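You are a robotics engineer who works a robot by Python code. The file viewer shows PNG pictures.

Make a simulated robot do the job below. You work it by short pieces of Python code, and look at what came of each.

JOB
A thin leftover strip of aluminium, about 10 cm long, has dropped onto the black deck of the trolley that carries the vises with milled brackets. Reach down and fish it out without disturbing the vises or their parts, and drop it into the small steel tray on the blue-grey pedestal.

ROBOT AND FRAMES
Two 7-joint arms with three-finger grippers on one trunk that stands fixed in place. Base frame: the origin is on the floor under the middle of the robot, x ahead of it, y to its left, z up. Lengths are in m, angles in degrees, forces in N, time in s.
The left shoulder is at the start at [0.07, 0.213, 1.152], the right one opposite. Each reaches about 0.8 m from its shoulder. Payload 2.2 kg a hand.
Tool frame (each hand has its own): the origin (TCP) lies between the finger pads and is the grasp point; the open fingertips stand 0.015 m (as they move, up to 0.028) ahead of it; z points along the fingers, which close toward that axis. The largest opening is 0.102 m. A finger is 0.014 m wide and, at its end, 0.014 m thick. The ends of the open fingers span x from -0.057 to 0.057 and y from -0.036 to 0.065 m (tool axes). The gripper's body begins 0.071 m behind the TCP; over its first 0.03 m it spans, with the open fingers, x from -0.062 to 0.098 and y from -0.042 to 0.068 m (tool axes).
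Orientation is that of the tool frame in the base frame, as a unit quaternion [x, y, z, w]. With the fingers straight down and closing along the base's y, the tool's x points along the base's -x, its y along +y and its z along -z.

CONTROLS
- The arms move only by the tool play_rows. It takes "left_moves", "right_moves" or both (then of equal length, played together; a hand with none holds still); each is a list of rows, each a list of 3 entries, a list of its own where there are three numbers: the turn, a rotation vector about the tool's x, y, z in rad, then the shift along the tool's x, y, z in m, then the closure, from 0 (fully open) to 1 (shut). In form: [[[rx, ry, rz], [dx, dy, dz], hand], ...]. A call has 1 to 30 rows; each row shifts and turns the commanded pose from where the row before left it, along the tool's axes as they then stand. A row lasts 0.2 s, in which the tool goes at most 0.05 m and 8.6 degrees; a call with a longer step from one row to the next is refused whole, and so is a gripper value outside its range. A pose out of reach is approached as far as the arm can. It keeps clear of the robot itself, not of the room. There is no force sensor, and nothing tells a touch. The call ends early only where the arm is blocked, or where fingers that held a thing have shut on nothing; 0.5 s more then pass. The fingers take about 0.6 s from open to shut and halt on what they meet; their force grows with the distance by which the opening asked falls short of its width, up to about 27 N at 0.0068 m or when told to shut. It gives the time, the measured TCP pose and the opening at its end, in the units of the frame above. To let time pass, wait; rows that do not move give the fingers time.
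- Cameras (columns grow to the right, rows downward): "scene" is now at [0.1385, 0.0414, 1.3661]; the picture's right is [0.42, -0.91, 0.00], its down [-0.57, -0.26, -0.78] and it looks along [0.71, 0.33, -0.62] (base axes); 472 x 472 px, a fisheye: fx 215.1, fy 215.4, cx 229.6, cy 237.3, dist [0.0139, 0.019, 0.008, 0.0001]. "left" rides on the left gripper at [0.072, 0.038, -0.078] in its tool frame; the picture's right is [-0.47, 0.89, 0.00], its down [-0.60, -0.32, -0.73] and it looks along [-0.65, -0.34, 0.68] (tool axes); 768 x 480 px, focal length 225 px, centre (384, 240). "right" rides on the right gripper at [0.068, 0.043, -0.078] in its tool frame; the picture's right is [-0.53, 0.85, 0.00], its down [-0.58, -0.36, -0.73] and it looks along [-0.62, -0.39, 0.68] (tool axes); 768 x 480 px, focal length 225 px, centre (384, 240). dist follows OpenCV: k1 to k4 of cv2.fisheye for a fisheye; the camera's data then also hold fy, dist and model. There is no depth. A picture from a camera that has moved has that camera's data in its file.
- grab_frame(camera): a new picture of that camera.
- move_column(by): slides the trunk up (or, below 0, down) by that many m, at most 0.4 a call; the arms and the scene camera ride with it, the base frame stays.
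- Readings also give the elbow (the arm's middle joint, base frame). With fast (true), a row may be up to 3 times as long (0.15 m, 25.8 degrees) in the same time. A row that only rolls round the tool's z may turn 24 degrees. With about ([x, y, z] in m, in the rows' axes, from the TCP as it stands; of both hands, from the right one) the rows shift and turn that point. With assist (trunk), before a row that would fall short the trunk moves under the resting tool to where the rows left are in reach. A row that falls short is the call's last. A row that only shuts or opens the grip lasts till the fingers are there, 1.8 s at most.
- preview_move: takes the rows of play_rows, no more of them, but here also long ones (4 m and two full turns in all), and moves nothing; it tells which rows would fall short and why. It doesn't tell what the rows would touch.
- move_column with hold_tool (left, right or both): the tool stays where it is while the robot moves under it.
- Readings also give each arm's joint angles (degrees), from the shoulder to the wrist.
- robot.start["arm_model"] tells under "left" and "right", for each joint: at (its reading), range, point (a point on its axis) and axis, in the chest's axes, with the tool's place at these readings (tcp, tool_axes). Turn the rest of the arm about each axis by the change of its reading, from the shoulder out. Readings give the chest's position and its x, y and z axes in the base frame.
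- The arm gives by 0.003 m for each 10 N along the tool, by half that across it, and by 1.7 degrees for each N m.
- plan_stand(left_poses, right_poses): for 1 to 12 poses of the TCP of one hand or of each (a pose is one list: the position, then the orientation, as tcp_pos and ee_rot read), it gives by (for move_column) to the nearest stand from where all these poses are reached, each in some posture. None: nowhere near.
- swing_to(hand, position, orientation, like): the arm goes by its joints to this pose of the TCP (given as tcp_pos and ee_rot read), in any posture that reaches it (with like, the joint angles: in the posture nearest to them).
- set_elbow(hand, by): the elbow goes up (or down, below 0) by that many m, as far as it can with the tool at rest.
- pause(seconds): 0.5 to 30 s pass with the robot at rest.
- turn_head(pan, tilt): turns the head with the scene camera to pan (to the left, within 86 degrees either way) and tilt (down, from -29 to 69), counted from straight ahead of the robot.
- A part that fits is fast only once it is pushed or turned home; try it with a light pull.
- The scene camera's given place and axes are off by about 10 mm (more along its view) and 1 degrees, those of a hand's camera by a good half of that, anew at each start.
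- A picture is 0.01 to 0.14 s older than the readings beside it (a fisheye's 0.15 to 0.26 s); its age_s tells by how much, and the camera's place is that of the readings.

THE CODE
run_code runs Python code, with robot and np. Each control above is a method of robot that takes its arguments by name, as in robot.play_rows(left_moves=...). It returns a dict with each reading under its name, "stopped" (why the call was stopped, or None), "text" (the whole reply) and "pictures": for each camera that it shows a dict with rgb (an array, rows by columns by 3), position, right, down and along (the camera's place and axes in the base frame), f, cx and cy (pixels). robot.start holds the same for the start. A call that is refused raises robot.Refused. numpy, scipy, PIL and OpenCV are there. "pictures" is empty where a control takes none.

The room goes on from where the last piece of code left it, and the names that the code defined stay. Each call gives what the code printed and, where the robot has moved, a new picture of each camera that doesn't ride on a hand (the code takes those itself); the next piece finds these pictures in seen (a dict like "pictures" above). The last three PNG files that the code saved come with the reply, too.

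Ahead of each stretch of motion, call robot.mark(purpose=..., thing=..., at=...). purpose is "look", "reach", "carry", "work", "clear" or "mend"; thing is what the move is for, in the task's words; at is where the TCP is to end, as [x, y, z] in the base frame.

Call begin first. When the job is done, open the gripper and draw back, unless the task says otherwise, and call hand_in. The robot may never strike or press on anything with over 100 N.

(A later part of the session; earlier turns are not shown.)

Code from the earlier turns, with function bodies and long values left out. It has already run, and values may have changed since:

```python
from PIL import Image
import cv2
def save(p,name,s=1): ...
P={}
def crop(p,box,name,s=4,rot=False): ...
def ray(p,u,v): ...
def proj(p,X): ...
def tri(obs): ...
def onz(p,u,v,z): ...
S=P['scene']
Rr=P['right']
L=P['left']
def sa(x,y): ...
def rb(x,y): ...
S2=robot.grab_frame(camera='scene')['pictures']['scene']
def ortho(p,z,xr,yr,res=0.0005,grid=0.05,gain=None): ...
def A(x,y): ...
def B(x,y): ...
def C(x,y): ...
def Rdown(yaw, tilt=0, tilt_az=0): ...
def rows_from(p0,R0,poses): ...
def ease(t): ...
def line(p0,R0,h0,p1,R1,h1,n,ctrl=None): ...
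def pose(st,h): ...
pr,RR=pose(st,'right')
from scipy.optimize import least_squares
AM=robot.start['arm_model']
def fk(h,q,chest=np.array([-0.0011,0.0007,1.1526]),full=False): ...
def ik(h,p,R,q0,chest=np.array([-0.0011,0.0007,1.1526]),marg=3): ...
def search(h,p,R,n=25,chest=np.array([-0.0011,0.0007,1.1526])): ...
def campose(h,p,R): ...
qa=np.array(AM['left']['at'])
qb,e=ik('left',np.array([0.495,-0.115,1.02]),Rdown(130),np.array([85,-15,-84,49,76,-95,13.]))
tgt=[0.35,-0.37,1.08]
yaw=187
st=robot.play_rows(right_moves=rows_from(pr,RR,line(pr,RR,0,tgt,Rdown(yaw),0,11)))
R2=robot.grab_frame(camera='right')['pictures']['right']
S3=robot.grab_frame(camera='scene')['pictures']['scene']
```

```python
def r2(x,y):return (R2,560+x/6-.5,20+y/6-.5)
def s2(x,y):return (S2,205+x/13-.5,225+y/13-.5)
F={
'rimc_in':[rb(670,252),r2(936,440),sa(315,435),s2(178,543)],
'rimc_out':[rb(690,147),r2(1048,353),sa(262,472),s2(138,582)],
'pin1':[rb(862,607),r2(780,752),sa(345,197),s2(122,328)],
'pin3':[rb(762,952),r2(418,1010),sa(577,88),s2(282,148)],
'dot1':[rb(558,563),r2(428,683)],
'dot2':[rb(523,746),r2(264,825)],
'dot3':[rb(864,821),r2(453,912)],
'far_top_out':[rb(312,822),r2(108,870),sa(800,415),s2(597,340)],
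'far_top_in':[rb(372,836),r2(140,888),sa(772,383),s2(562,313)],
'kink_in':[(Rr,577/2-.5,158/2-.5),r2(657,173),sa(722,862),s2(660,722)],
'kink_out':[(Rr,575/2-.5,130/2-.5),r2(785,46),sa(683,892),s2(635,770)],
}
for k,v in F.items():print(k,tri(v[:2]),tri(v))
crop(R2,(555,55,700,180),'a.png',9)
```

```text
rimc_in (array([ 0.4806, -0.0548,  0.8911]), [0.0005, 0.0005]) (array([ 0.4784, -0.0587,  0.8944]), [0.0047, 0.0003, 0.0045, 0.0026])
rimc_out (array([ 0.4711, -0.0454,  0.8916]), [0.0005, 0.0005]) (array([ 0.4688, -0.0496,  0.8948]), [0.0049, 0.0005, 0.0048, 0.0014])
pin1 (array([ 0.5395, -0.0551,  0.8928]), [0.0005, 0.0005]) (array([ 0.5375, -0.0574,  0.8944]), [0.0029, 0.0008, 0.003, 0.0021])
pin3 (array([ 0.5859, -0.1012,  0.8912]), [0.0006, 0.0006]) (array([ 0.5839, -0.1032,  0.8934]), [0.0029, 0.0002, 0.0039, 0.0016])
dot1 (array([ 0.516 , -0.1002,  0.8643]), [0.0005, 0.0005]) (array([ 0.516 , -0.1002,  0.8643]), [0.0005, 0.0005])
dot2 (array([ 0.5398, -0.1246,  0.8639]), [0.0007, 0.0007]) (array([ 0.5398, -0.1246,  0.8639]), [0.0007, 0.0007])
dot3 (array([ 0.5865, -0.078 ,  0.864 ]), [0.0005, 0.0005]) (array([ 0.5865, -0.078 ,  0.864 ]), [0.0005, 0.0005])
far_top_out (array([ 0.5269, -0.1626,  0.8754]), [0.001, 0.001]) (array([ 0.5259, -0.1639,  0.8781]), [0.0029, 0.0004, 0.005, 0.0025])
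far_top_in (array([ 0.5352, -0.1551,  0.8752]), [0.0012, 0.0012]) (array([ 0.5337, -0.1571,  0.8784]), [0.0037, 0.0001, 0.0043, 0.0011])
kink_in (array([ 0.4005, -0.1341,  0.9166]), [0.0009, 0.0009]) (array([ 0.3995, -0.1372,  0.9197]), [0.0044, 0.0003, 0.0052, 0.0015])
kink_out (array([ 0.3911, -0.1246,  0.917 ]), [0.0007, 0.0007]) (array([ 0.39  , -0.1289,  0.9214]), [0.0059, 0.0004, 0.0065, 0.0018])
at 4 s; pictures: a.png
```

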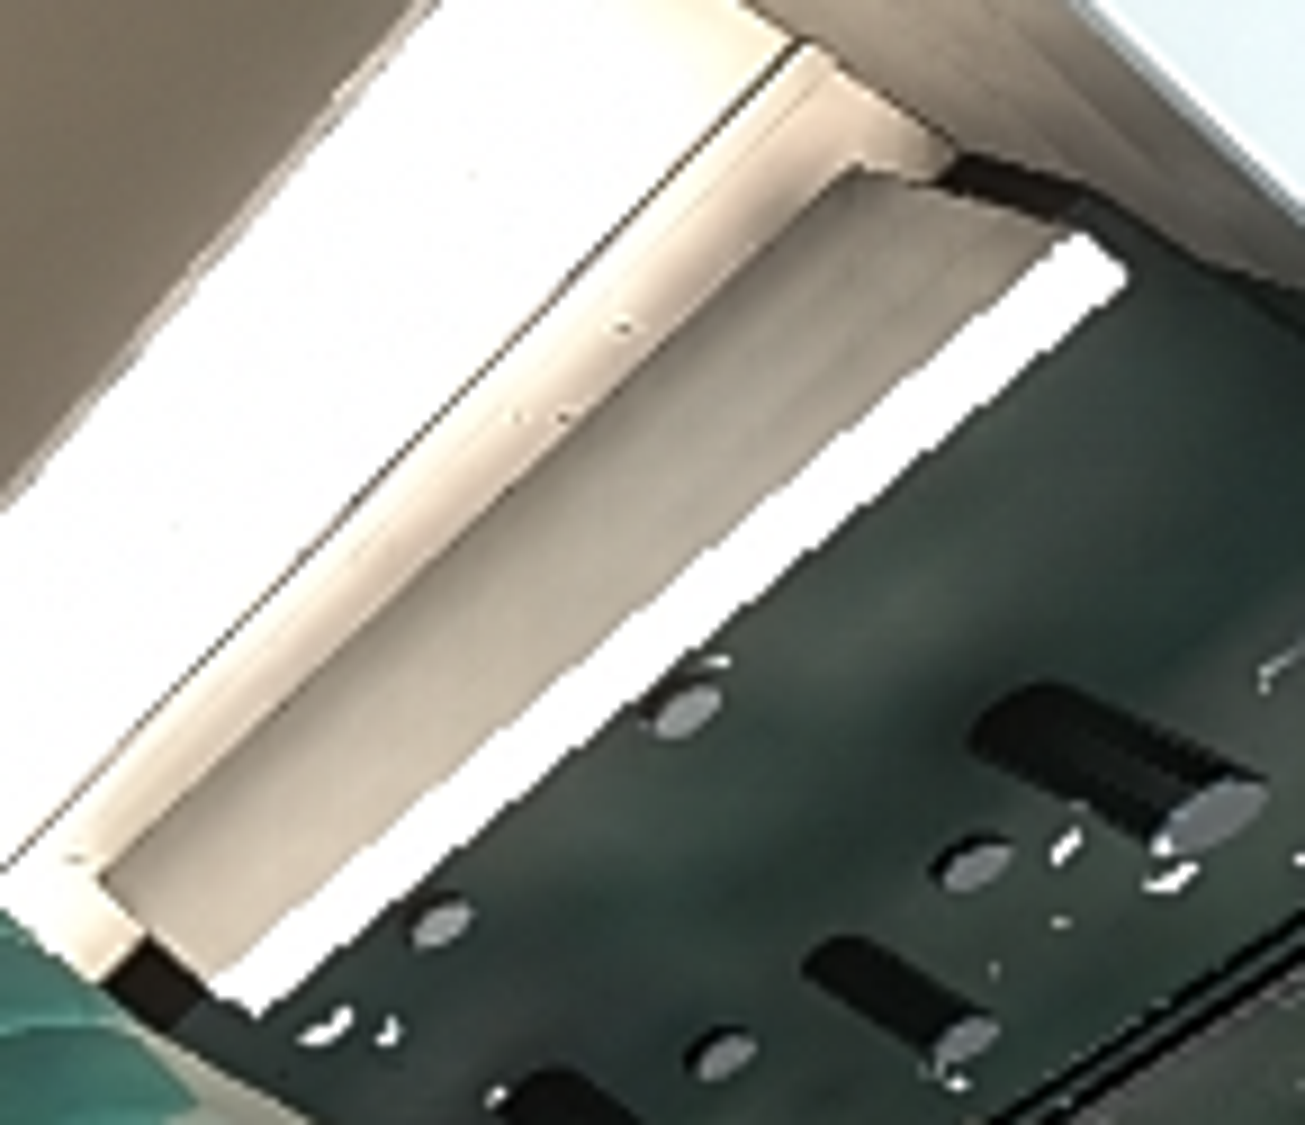

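```python
def r3(x,y):return (R2,555+x/9-.5,55+y/9-.5)
zt=0.8755
c={k:onz(*r3(*v),zt) for k,v in dict(no=(1078,230),ni=(1133,278),fo=(207,988),fi=(258,1020)).items()}
print(c)
print('len',np.linalg.norm(c['no']-c['fo']),'w',np.linalg.norm(c['no']-c['ni']),np.linalg.norm(c['fo']-c['fi']))
d=c['no']-c['fo']+c['ni']-c['fi'];print('yaw',np.degrees(np.arctan2(d[1],d[0])),'centre',sum(c.values())/4)
for k,uv in (('no',(858,165)),('fo',(98,878))):
    zs=np.arange(0.82,0.88,0.0005);e=[np.linalg.norm(onz(*r3(*uv),z)[:2]-c[k][:2]) for z in zs];print(k,'bottom',zs[np.argmin(e)],min(e))
# deck edge
print('deck edge',onz(*rb(497,225),0.862),onz(*rb(375,1160),0.862),onz(*r3(1095,192),0.862),onz(*r3(168,1030),0.862))
for z in (0.845,0.85):print('deck edge bottom',onz(*r3(965,152),z),onz(*r3(105,985),z))
print('rail',tri([(Rr,493/2-.5,128/2-.5),(R2,1275/2-.5,28/2-.5)]),tri([(Rr,504/2-.5,112/2-.5),(R2,1322/2-.5,5/2-.5)]))
print('strip in Rr',onz(*rb(478,240),zt),onz(*rb(403,250),zt))
```

```text
{'no': array([ 0.4587, -0.0844,  0.8755]), 'ni': array([ 0.4677, -0.0764,  0.8755]), 'fo': array([ 0.5276, -0.1628,  0.8755]), 'fi': array([ 0.5372, -0.1549,  0.8755])}
len 0.10440672822925903 w 0.012037679089037467 0.012412275402699577
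yaw 131.43507609876823 centre [ 0.4978 -0.1196  0.8755]
no bottom 0.8434999999999974 0.00030334548094722785
fo bottom 0.8424999999999975 0.0015460252809011447
deck edge [ 0.4689 -0.0795  0.862 ] [ 0.5995 -0.2072  0.862 ] [ 0.4633 -0.0722  0.862 ] [ 0.5456 -0.1592  0.862 ]
deck edge bottom [ 0.4616 -0.0739  0.845 ] [ 0.5468 -0.1597  0.845 ]
deck edge bottom [ 0.4586 -0.078   0.85  ] [ 0.5425 -0.1625  0.85  ]
rail (array([ 0.3654, -0.1631,  0.914 ]), [0.0001, 0.0001]) (array([ 0.3646, -0.1508,  0.9161]), [0.0, 0.0])
strip in Rr [ 0.4667 -0.0804  0.8755] [ 0.4616 -0.0908  0.8755]
at 4 s; pictures: none, as the robot has not moved
```

```python
YAW=131.4
ctr=np.array([0.4978,-0.1196,0.8755]);Rg=Rdown(YAW);ex=Rg.apply([1,0,0]);ey=Rg.apply([0,1,0])
g=ctr-0.005*ey
hov=np.array([g[0],g[1],1.02])
qb,e=ik('left',hov,Rg,np.array([98,-13,-86,53,93,-98,15.]));print(qb,e)
robot.mark(purpose="reach",thing="strip of aluminium",at=hov.tolist())
try:
    st=robot.swing_to(hand='left',position=hov.tolist(),orientation=Rg.as_quat().tolist(),like=qb.tolist())
    print(st['text'])
    L2=robot.grab_frame(camera='left')['pictures']['left'];R3=robot.grab_frame(camera='right')['pictures']['right']
    save(L2,'a.png',2);save(R3,'b.png',2)
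except robot.Refused as ex_:
    print('refused',ex_)
```

```text
[ 98.0188 -13.5946 -84.7368  50.9321  93.9723 -97.5034  16.5439] 1.3543235007052695e-08
time_s: 9.3
left_tcp_pos: [0.4937, -0.1229, 1.0211]
left_ee_rot: [0.412, 0.911, 0.0, 0.0]
left_opening: 0.1001
left_joint angles: [96.1, -13.4, -81.2, 52.1, 90.1, -99.4, 17.3]
left_elbow: [0.3566, 0.1159, 1.1906]
right_tcp_pos: [0.3493, -0.3702, 1.0808]
right_ee_rot: [-0.062, 0.998, 0.0, 0.002]
right_opening: 0.0995
right_joint angles: [115.0, 82.4, -87.8, 117.6, -73.9, 112.0, -148.7]
right_elbow: [0.1312, -0.5089, 1.1833]
trunk travel left (down, up): [-0.69, 0.25]
chest position: [-0.0003, 0.0002, 1.1536]
chest axes: [[1.0, 0.0, 0.0], [0.0, 1.0, -0.0001], [0.0, 0.0001, 1.0]]
head pan, tilt: [-12.0, 46.0]
at 9 s; pictures: scene, a.png, b.png
```

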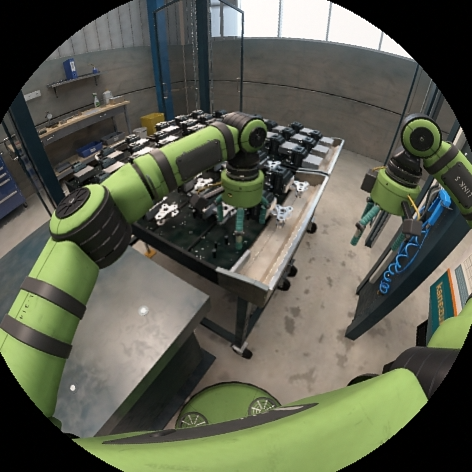

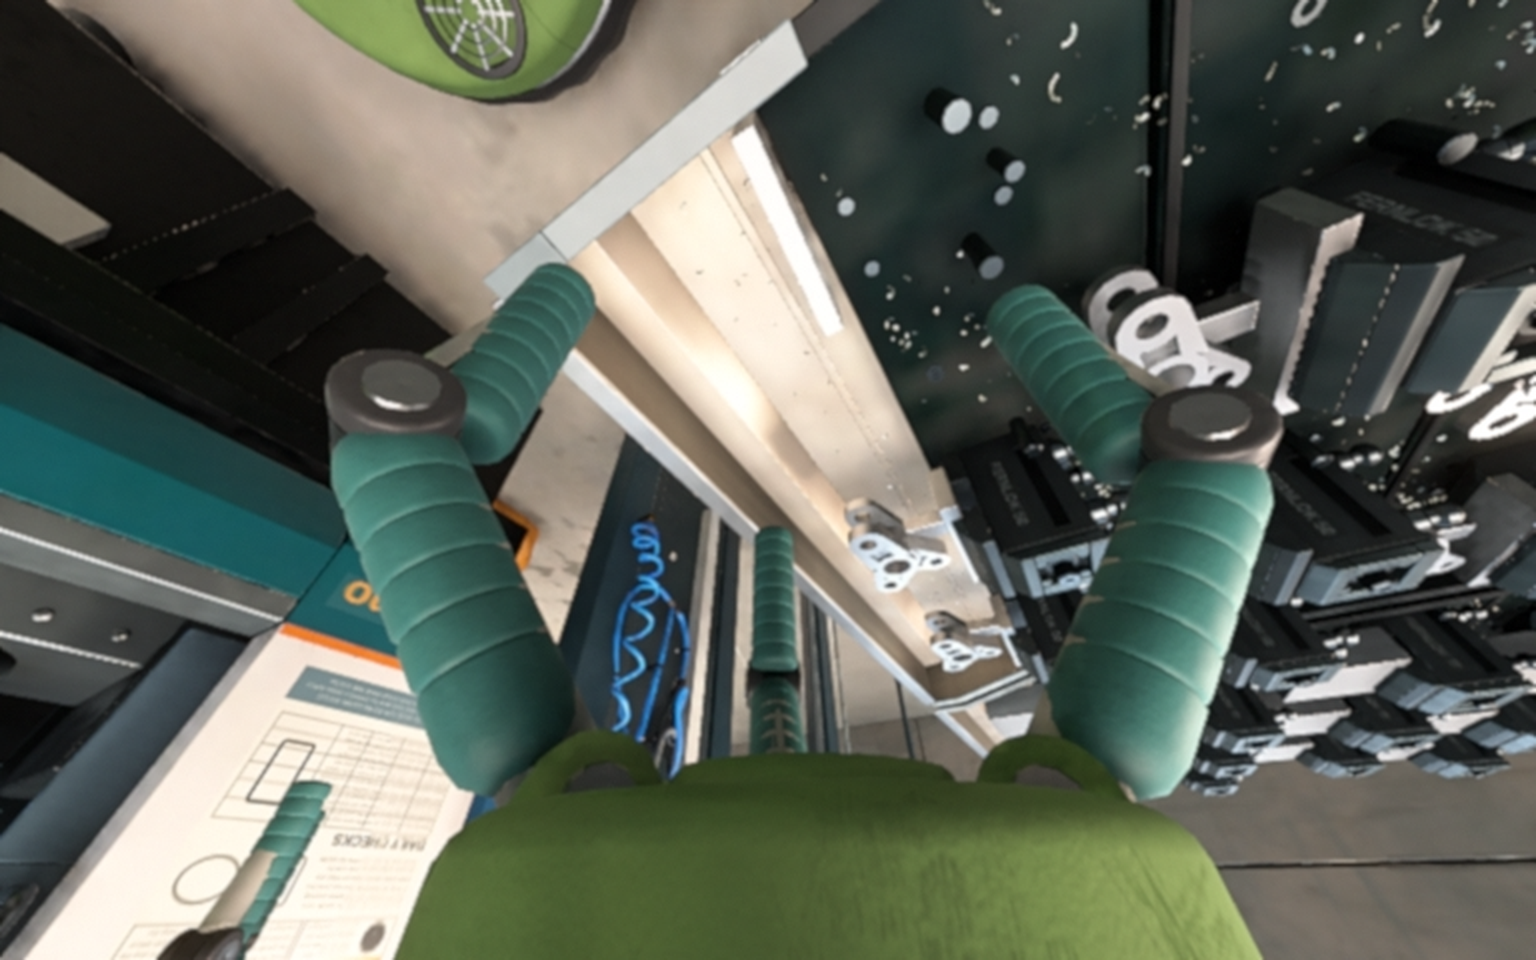

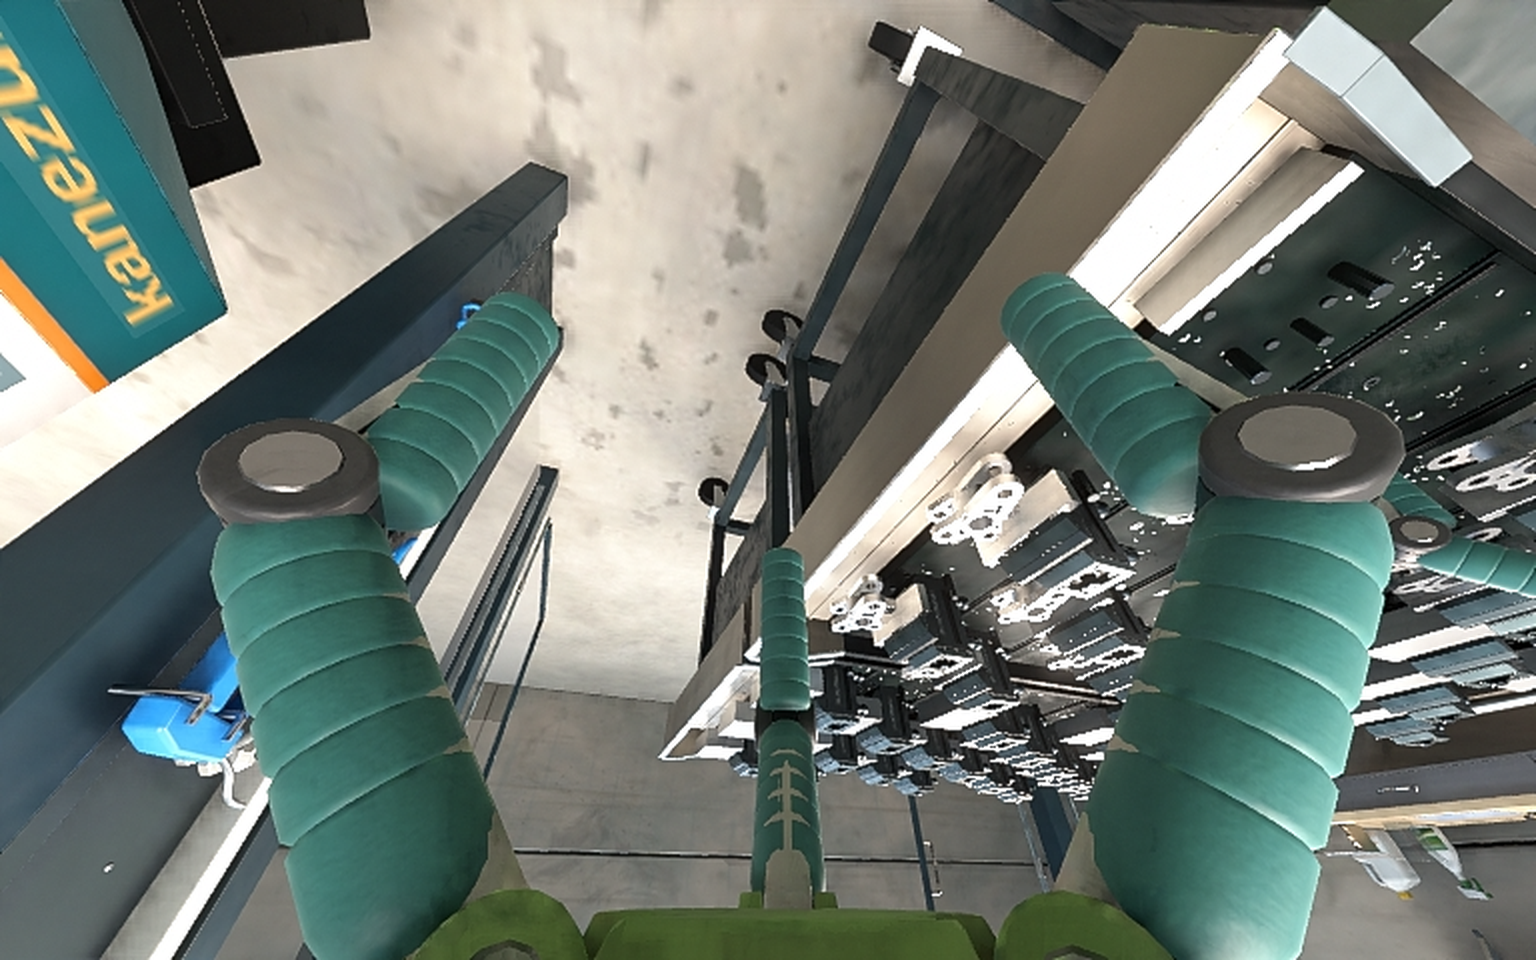

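```python
def overlay(p,box,s,pts,name):
    im=Image.fromarray(p['rgb']).crop(box);im=np.array(im.resize((int(im.width*s),int(im.height*s)),Image.BICUBIC))
    for X in pts:
        u,v=proj(p,X);cv2.circle(im,(int((u+.5-box[0])*s),int((v+.5-box[1])*s)),4,(255,0,0),-1)
    Image.fromarray(im).save(name)
W={k:tri(v[:2])[0] for k,v in F.items()}
overlay(L2,(340,0,530,180),7,list(c.values())+list(W.values()),'a.png')
pl,Rl=pose(st,'left')
def tips(p,R,r,z):return [p+R.apply([r*np.cos(a),r*np.sin(a),z]) for a in np.radians([90,210,330])]
def tipring(p,R,r,z):return [t+R.apply([0.007*np.cos(b),0.007*np.sin(b),0]) for t in tips(p,R,r,z) for b in np.linspace(0,6.28,13)]
overlay(L2,(220,100,570,300),4,tipring(pl,Rl,0.057,0.015),'b.png')
pr,RR=pose(st,'right')
overlay(R3,(220,100,570,300),4,tipring(pr,RR,0.057,0.015),'c.png')
```

```text
at 9 s; pictures: a.png, b.png, c.png
```

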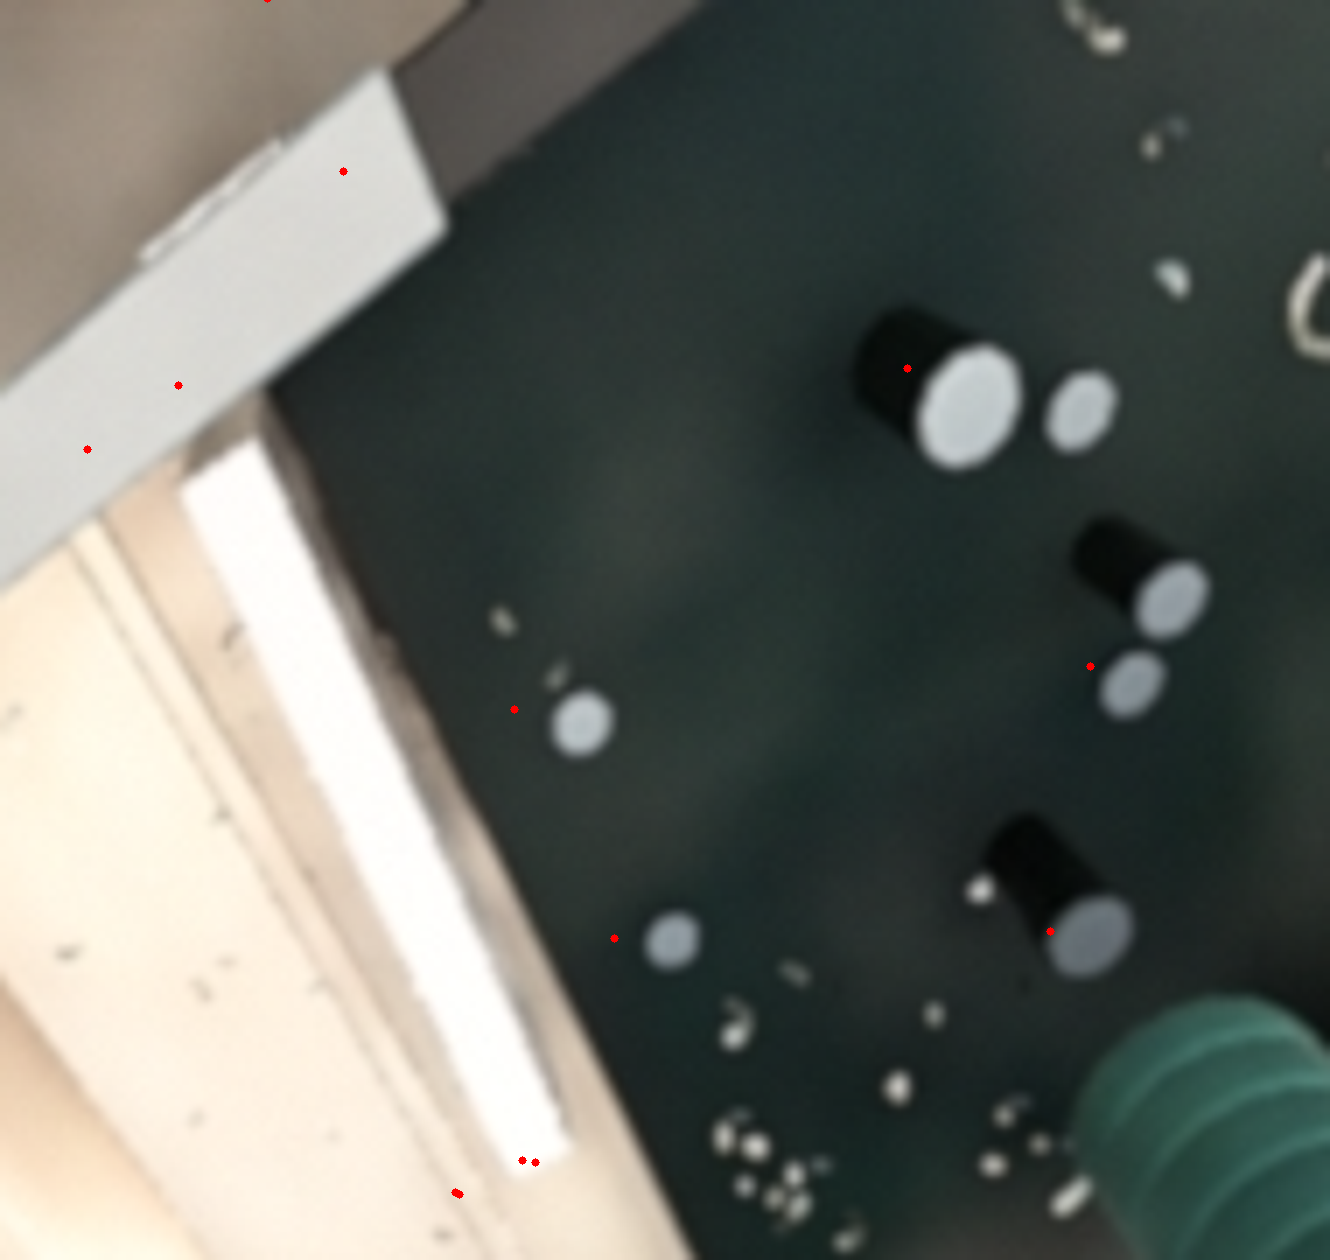

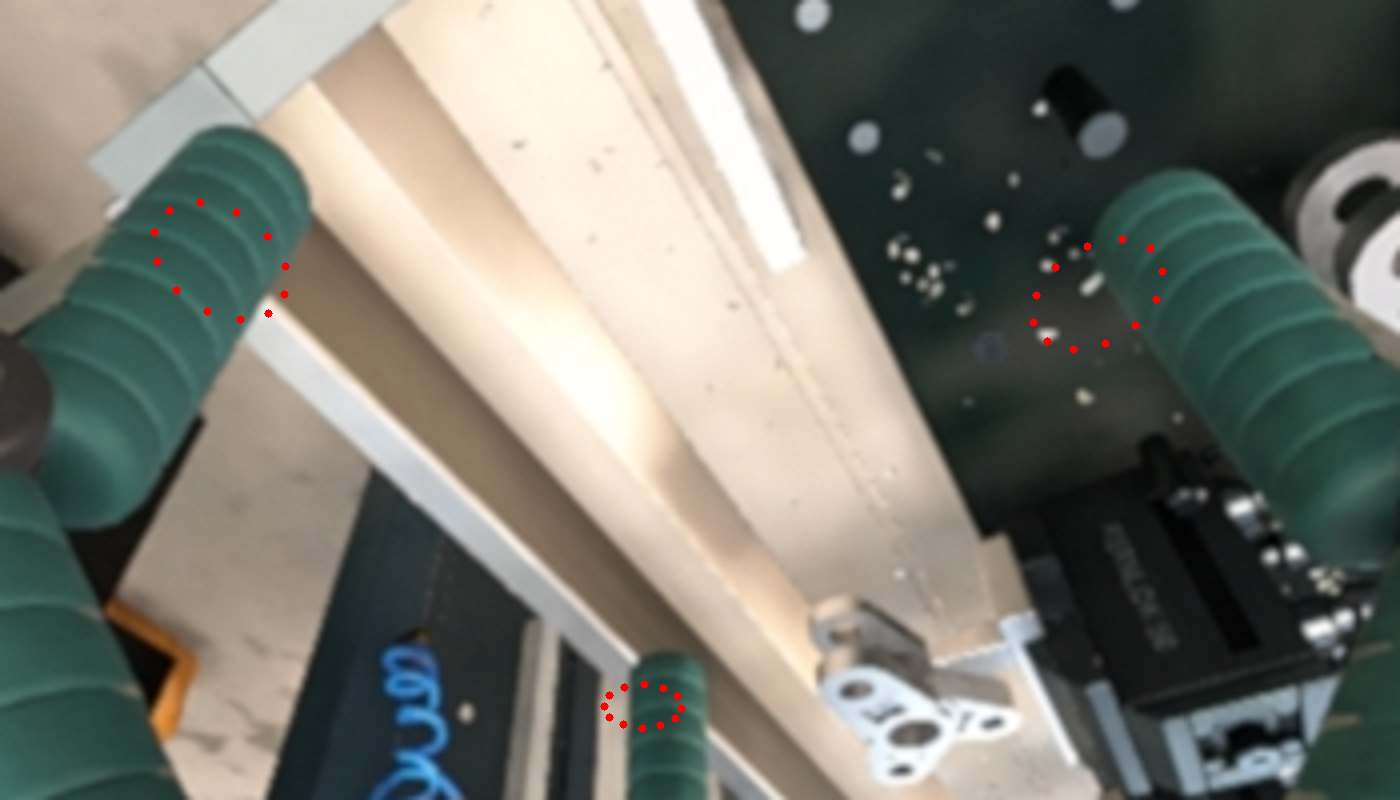

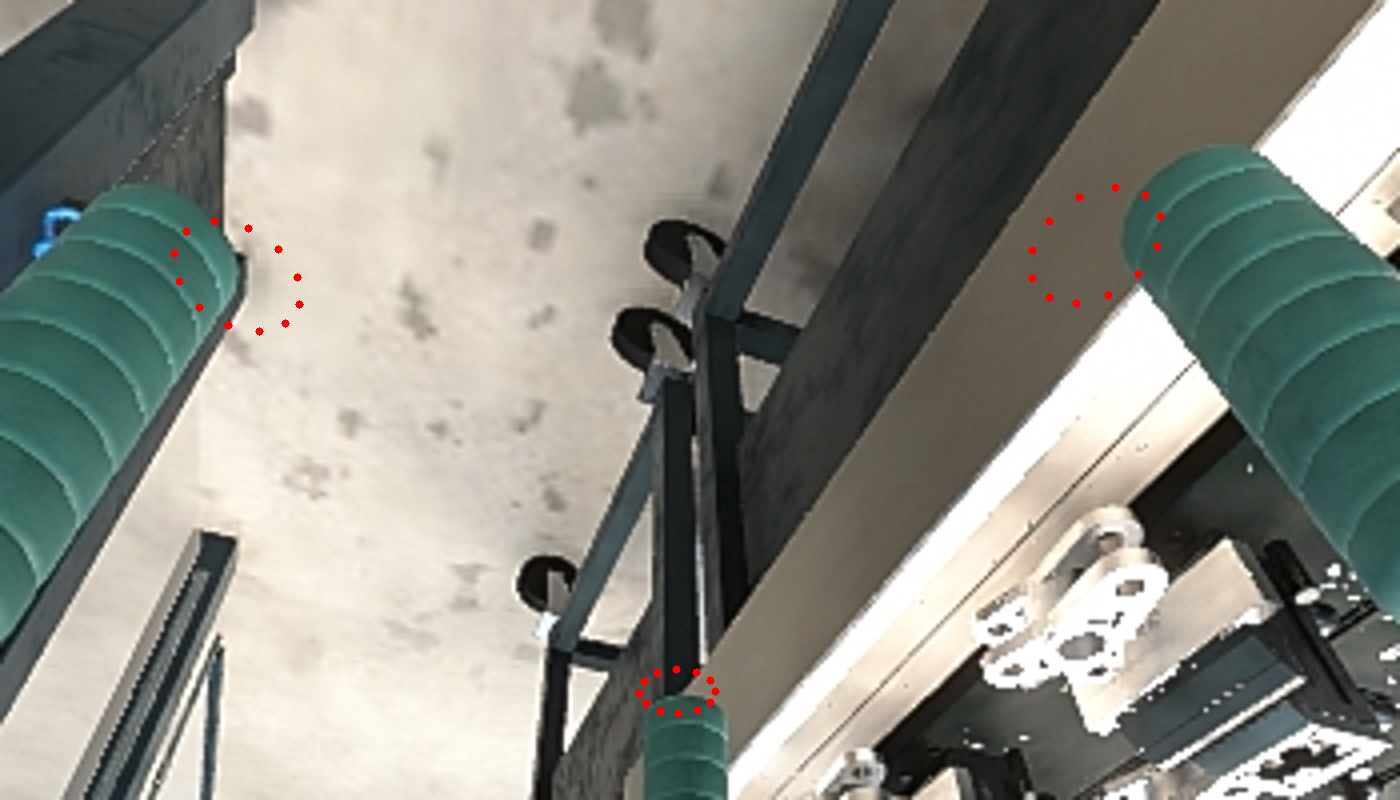

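```python
def l2(x,y):return (L2,340+x/7-.5,0+y/7-.5)
G={k:list(v) for k,v in F.items()}
for k,uv in dict(rimc_in=(449,229),rimc_out=(383,64),pin1=(968,405),pin3=(1090,937),dot1=(582,723),dot2=(672,940),dot3=(1133,685),far_top_out=(521,1180),far_top_in=(574,1148)).items():G[k].append(l2(*uv))
G['kink_in'].append((L2,220+253/4-.5,100+122/4-.5));G['kink_out'].append((L2,220+202/4-.5,100+63/4-.5))
G['near_top_out']=[l2(179,488),r3(1078,230)];G['near_top_in']=[l2(256,435),r3(1133,278)]
G['pin2']=[l2(1172,600),r2(614,903),(Rr,290+481/4-.5,70+353/4-.5)]
G['dot4']=[l2(1081,411),r2(622,787),(Rr,290+490/4-.5,70+287/4-.5)]
G['br2']=[(S,200+1017/5-.5,140+747/5-.5),(Rr,290+120/4-.5,70+708/4-.5),(L2,897/2-.5,567/2-.5),(R2,980/2-.5,522/2-.5),(S3,60+1003/4.5-.5,80+585/4.5-.5)]
G['scr1']=[(S,511/2.5-.5,639/2.5-.5),(L,885/2-.5,368/2-.5)]
G['washer']=[(Rr,290+707/4-.5,70+404/4-.5),(L2,1308/2-.5,8/2-.5),(R2,1368/2-.5,382/2-.5)]
for p in (S,S2,S3):p['cam']='scene'
for p in (L,L2):p['cam']='left'
for p in (Rr,R2,R3):p['cam']='right'
def corr(p,x):
    M=np.stack([p['right'],p['down'],p['along']],1)
    M2=M@cv2.Rodrigues(np.array(x[3:6],float))[0]
    q=dict(p);q['position']=p['position']+M@x[:3];q['right'],q['down'],q['along']=M2.T
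    return q
IDX={'left':0,'right':6,'scene':12}
tipobs=[(L2,pl,Rl,[(1161,225),(668,675),(244,185)]),(R3,pr,RR,[(1191,207),(685,719),(170,242)])]
knobs=[(L2,pl,Rl,[(1210,414),(401,384)]),(R3,pr,RR,[(1297,438),(291,461)])]
def BA(G,extra=None):
    keys=list(G);X0=np.array([tri(G[k])[0] for k in keys])
    def f(x,verbose=False):
        res=[]
        for cam,i in IDX.items():
            s=1.8 if cam=='scene' else 1
            res+=list(x[i:i+3]/(0.005*s))+list(x[i+3:i+6]/np.radians(0.5*s))
        rt,ztp,rk,zk,wk=x[18:23]
        res+=[(rt-0.057)/0.0007,(ztp-0.014)/0.001,(wk-0.009)/0.004]
        cache={}
        def cp(p):
            if id(p) not in cache:cache[id(p)]=corr(p,x[IDX[p['cam']]:IDX[p['cam']]+6])
            return cache[id(p)]
        for p,pp,R,o in tipobs:
            for X,(u,v) in zip(tips(pp,R,rt,ztp),o):
                e=proj(cp(p),X)-[220+u/4-.5,100+v/4-.5];res+=list(e/1.5)
                if verbose:print('tip',e)
        for p,pp,R,o in knobs:
            for a,sg,(u,v) in zip(np.radians([90,330]),(-1,1),o):
                X=pp+R.apply(rk*np.array([np.cos(a),np.sin(a),0])+sg*wk*np.array([-np.sin(a),np.cos(a),0])+[0,0,zk])
                e=proj(cp(p),X)-[u/2-.5,v/2-.5];res+=list(e/1.0)
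                if verbose:print('kn',e)
        for j,k in enumerate(keys):
            X=x[23+3*j:26+3*j];es=[proj(cp(p),X)-[u,v] for p,u,v in G[k]]
            for e in es:res+=list(e/0.8)
            if verbose:print(k,X,[round(float(np.linalg.norm(e)),1) for e in es])
        return np.array(res)
    x0=np.r_[np.zeros(18),0.057,0.014,0.065,-0.025,0.009,X0.ravel()]
    s=least_squares(f,x0,loss='soft_l1',x_scale=0.01);f(s.x,True)
    print(s.x[:18].reshape(3,6),s.x[18:23])
    return s.x,{k:s.x[23+3*j:26+3*j] for j,k in enumerate(keys)}
xc,Wd=BA(G)
cs=[Wd[k] for k in ('near_top_out','near_top_in','far_top_out','far_top_in')]
d=cs[0]+cs[1]-cs[2]-cs[3];print(np.mean(cs,0),np.degrees(np.arctan2(d[1],d[0])),np.linalg.norm(d)/2,np.linalg.norm(cs[0]-cs[1]),np.linalg.norm(cs[2]-cs[3]))
```

```text
tip [-2.3504  0.794 ]
tip [-1.201   0.2909]
tip [-1.2355  0.535 ]
tip [0.4524 0.0906]
tip [ 0.2994 -1.9991]
tip [ 0.4571 -0.1137]
kn [0.3822 0.2592]
kn [-0.0156 -0.0666]
kn [-0.1204 -0.3313]
kn [0.1736 0.2215]
rimc_in [ 0.4897 -0.0633  0.8825] [0.2, 0.4, 0.3, 0.4, 0.2]
rimc_out [ 0.4801 -0.0537  0.8824] [0.4, 0.1, 0.4, 0.5, 0.4]
pin1 [ 0.5486 -0.063   0.8845] [0.2, 0.3, 0.7, 0.0, 0.2]
pin3 [ 0.5946 -0.1093  0.8844] [0.2, 0.4, 0.2, 0.1, 0.4]
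dot1 [ 0.5251 -0.1085  0.8565] [0.2, 0.2, 0.0]
dot2 [ 0.549  -0.1327  0.8567] [0.1, 0.2, 0.0]
dot3 [ 0.5961 -0.086   0.8566] [0.2, 0.5, 0.3]
far_top_out [ 0.5366 -0.1703  0.8679] [0.4, 0.0, 0.3, 0.5, 0.3]
far_top_in [ 0.5439 -0.1631  0.8681] [0.3, 0.5, 0.0, 0.2, 0.5]
kink_in [ 0.4092 -0.1431  0.9084] [1.1, 0.6, 0.3, 0.6, 1.1]
kink_out [ 0.3998 -0.1338  0.9089] [1.3, 0.2, 1.0, 0.2, 0.4]
near_top_out [ 0.4663 -0.094   0.8682] [0.0, 0.0]
near_top_in [ 0.4744 -0.0868  0.8689] [0.3, 0.3]
pin2 [ 0.5841 -0.0738  0.8789] [0.3, 0.3, 0.2]
dot4 [ 0.5723 -0.0617  0.8563] [0.2, 0.1, 0.2]
br2 [ 0.6352 -0.3092  0.9199] [0.2, 0.2, 0.1, 0.3, 0.9]
scr1 [0.6443 0.3813 0.8055] [0.1, 0.1]
washer [ 0.6727 -0.0033  0.8534] [0.4, 0.1, 0.0]
[[-0.0042  0.0082  0.0015  0.0052  0.003  -0.0033]
 [-0.0011 -0.0018  0.0134 -0.0133 -0.0008 -0.0038]
 [-0.0005 -0.0014  0.0069  0.0037  0.0073  0.0142]] [ 0.0581  0.0139  0.062  -0.0402  0.0143]
[ 0.5053 -0.1285  0.8683] 132.48236915000726 0.10345922596475458 0.01087618212916241 0.010158800234730665
at 9 s; pictures: none, as the robot has not moved
```

```python
YAW=132.4
ctr=np.mean(cs,0);Rg=Rdown(YAW);ex=Rg.apply([1,0,0]);ey=Rg.apply([0,1,0])
g=ctr-0.005*ey
pre=np.array([g[0],g[1],0.912])
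ps=line(pl,Rl,0,pre,Rg,0.48,7,ctrl=[[g[0],g[1],0.97]])
ps=[(a,b,min(0.48,0.12*(i+1))) for i,(a,b,h) in enumerate(ps)]
rows=rows_from(pl,Rl,ps)
t=robot.preview_move(left_moves=rows+[[[0,0,0],[0,0,0.032],0.48]])['text'];print(t)
if 'every row' in t:
    robot.mark(purpose="reach",thing="strip of aluminium",at=pre.tolist())
    st=robot.play_rows(left_moves=rows);print(st['text'],pre)
    L3=robot.grab_frame(camera='left')['pictures']['left'];R4=robot.grab_frame(camera='right')['pictures']['right']
    L3['cam']='left';R4['cam']='right'
    save(L3,'a.png',2);crop(R4,(560,40,768,230),'b.png',6)
```

```text
every row is in reach
time_s: 11.2
left_tcp_pos: [0.5027, -0.1328, 0.9098]
left_ee_rot: [0.403, 0.915, 0.0, 0.0]
left_opening: 0.0509
left_joint angles: [84.4, -16.0, -86.4, 47.0, 82.6, -90.1, 15.3]
left_elbow: [0.3526, 0.1008, 1.1266]
right_tcp_pos: [0.3493, -0.3704, 1.0808]
right_ee_rot: [-0.062, 0.998, 0.0, 0.002]
right_opening: 0.0995
right_joint angles: [115.0, 82.4, -87.8, 117.6, -73.9, 112.0, -148.7]
right_elbow: [0.1312, -0.5089, 1.1833]
left joints allow a turn about the tool's z of: [180.0, -160.0]
trunk travel left (down, up): [-0.69, 0.25]
chest position: [-0.0003, 0.0001, 1.1536]
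chest axes: [[1.0, 0.0, 0.0], [0.0, 1.0, 0.0], [0.0, 0.0, 1.0]]
head pan, tilt: [-12.0, 46.0] [ 0.5016 -0.1319  0.912 ]
at 11 s; pictures: scene, a.png, b.png
```

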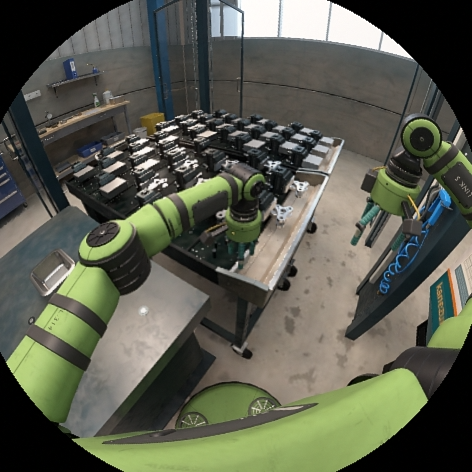

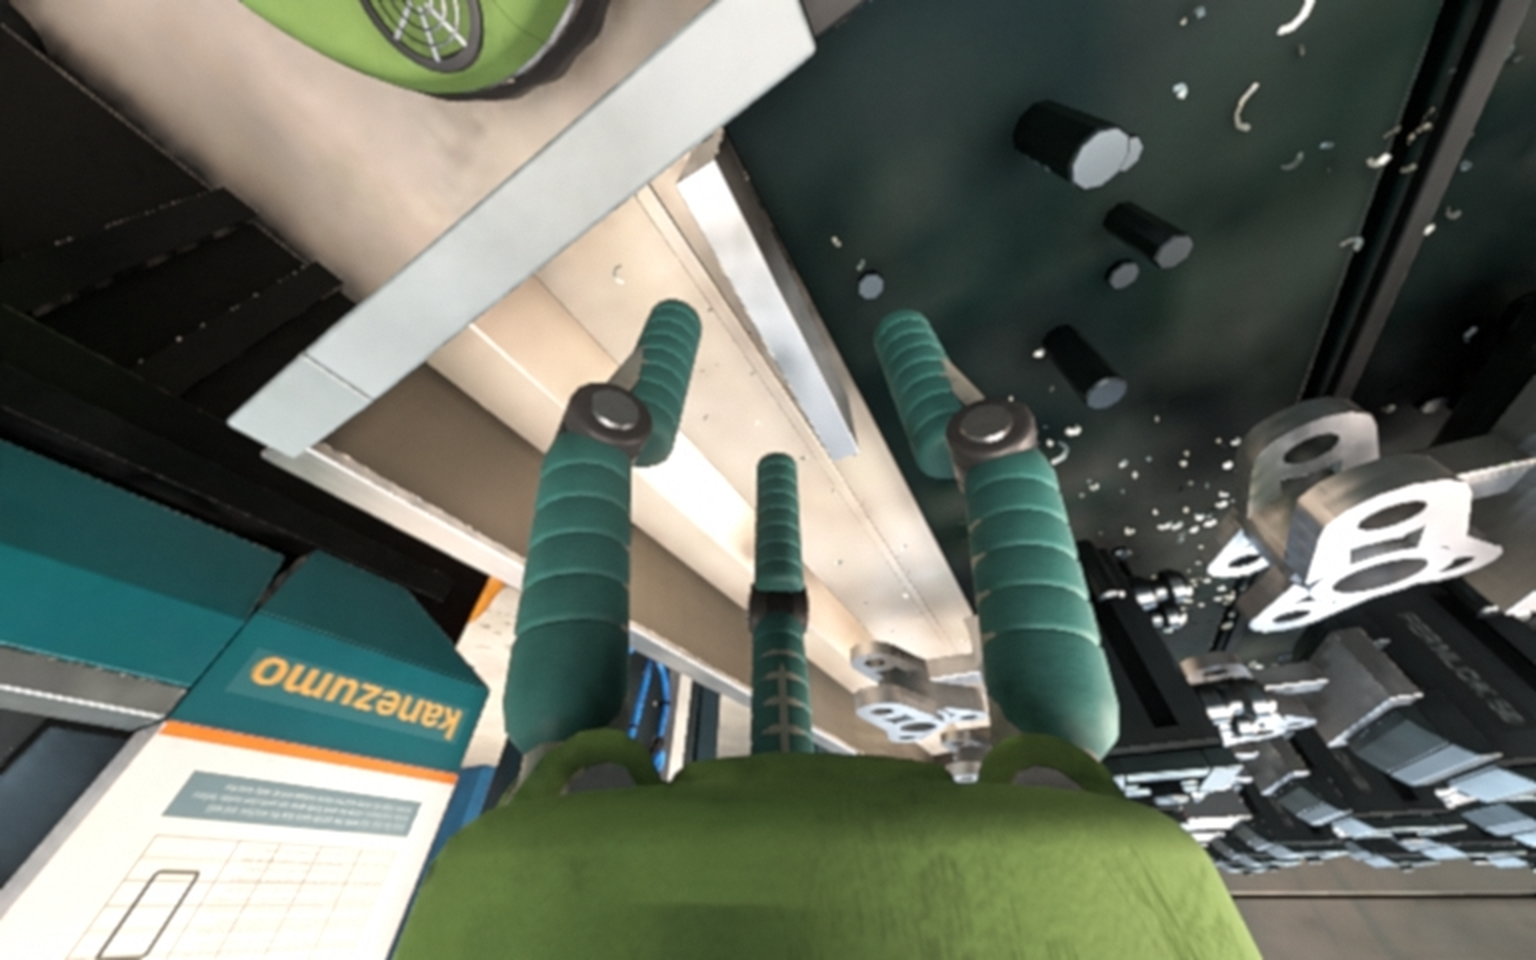

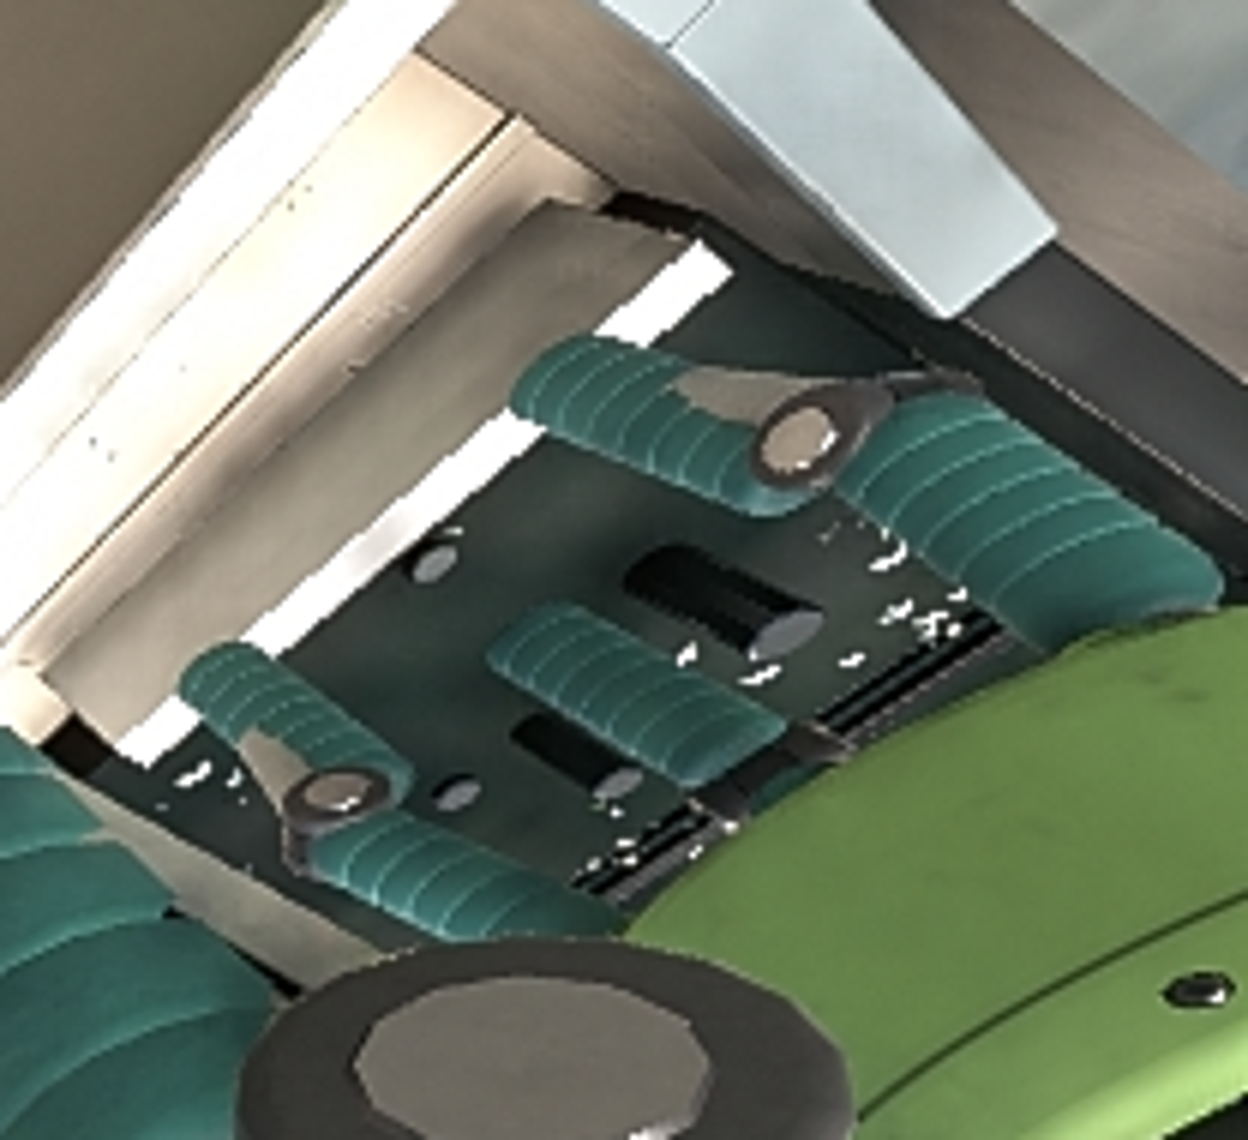

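```python
def l3(x,y):return (L3,x/2-.5,y/2-.5)
G2={k:list(v) for k,v in G.items()}
for k,uv in dict(rimc_in=(816,49),pin1=(1102,157),pin3=(1106,391),pin2=(1174,250),dot1=(871,286),dot3=(1123,274),far_top_out=(834,459),far_top_in=(858,454),near_top_out=(678,184),near_top_in=(716,160),kink_in=(374,400),kink_out=(304,351)).items():G2[k].append(l3(*uv))
xc,Wd=BA(G2)
cs=[Wd[k] for k in ('near_top_out','near_top_in','far_top_out','far_top_in')]
d=cs[0]+cs[1]-cs[2]-cs[3];print(np.mean(cs,0),np.degrees(np.arctan2(d[1],d[0])),np.linalg.norm(d)/2,np.linalg.norm(cs[0]-cs[1]),np.linalg.norm(cs[2]-cs[3]))
def CP(p,cam):return corr(p,xc[IDX[cam]:IDX[cam]+6])
rr=robot.grab_frame(camera='left');print(rr['text'],L3['position'],rr['pictures']['left']['position'])
pl3,Rl3=pose(st,'left');print(campose('left',pl3,Rl3)['position'])
overlay(CP(L3,'left'),(290,60,520,260),5,cs+tipring(pl3,Rl3,0.0325,0.026),'a.png')
overlay(CP(R4,'right'),(560,40,768,230),6,cs+tipring(pl3,Rl3,0.0325,0.026),'b.png')
print([Rl3.inv().apply(x-pl3) for x in cs])
```

```text
tip [-2.4182  1.19  ]
tip [-2.3811  0.3915]
tip [-4.8538  0.4883]
tip [ 0.6177 -0.0415]
tip [ 0.7652 -2.7023]
tip [ 1.5689 -0.2059]
kn [0.3674 0.8457]
kn [ 0.0287 -0.3657]
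kn [-0.1621 -0.1589]
kn [ 0.0892 -0.0299]
rimc_in [ 0.49   -0.0648  0.8825] [0.3, 0.4, 0.4, 0.4, 0.6, 0.1]
rimc_out [ 0.4805 -0.0552  0.8824] [0.1, 0.1, 0.3, 0.5, 0.1]
pin1 [ 0.5491 -0.0647  0.8851] [0.2, 0.8, 0.7, 0.1, 0.6, 0.6]
pin3 [ 0.5947 -0.1108  0.8845] [0.3, 0.3, 0.0, 0.3, 0.2, 0.1]
dot1 [ 0.5252 -0.1103  0.8571] [0.3, 0.2, 0.3, 0.3]
dot2 [ 0.5491 -0.1343  0.857 ] [0.1, 0.1, 0.0]
dot3 [ 0.5958 -0.0879  0.8567] [0.3, 0.3, 0.4, 0.2]
far_top_out [ 0.5362 -0.1719  0.8685] [0.2, 0.2, 0.5, 0.4, 0.9, 0.6]
far_top_in [ 0.5432 -0.1651  0.8698] [0.7, 0.4, 0.2, 0.1, 1.2, 0.9]
kink_in [ 0.4092 -0.1446  0.9095] [1.6, 0.5, 0.4, 0.7, 0.7, 1.0]
kink_out [ 0.3997 -0.1348  0.9094] [1.3, 1.0, 1.1, 0.3, 1.1, 1.7]
near_top_out [ 0.467  -0.0956  0.8687] [0.2, 0.5, 0.3]
near_top_in [ 0.4749 -0.0885  0.8693] [0.4, 0.1, 0.3]
pin2 [ 0.584  -0.0756  0.8791] [0.2, 0.2, 0.3, 0.1]
dot4 [ 0.5722 -0.0637  0.8565] [0.1, 0.0, 0.3]
br2 [ 0.6353 -0.3106  0.9209] [0.4, 0.5, 0.1, 0.4, 0.6]
scr1 [0.6452 0.3789 0.8081] [0.1, 0.1]
washer [ 0.6714 -0.0061  0.8536] [0.6, 0.4, 0.6]
[[-0.0027  0.0066  0.0022 -0.0054 -0.0019 -0.0067]
 [-0.0009 -0.0019  0.0126 -0.0168 -0.0044 -0.0047]
 [-0.0001 -0.0017  0.006   0.0045  0.0092  0.0152]] [ 0.0582  0.0139  0.058  -0.0457  0.0227]
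[ 0.5053 -0.1303  0.8691] 131.9747602549698 0.10280655498834654 0.01074741049417143 0.00981398427730639
taken [ 0.482  -0.0538  0.9896] [ 0.482  -0.0538  0.9896]
[ 0.4812 -0.0538  0.9884]
[array([ 0.0515, -0.0013,  0.0411]), array([0.0514, 0.0094, 0.0405]), array([-0.0514, -0.0016,  0.0413]), array([-0.0512,  0.0081,  0.04  ])]
at 11 s; pictures: a.png, b.png
```

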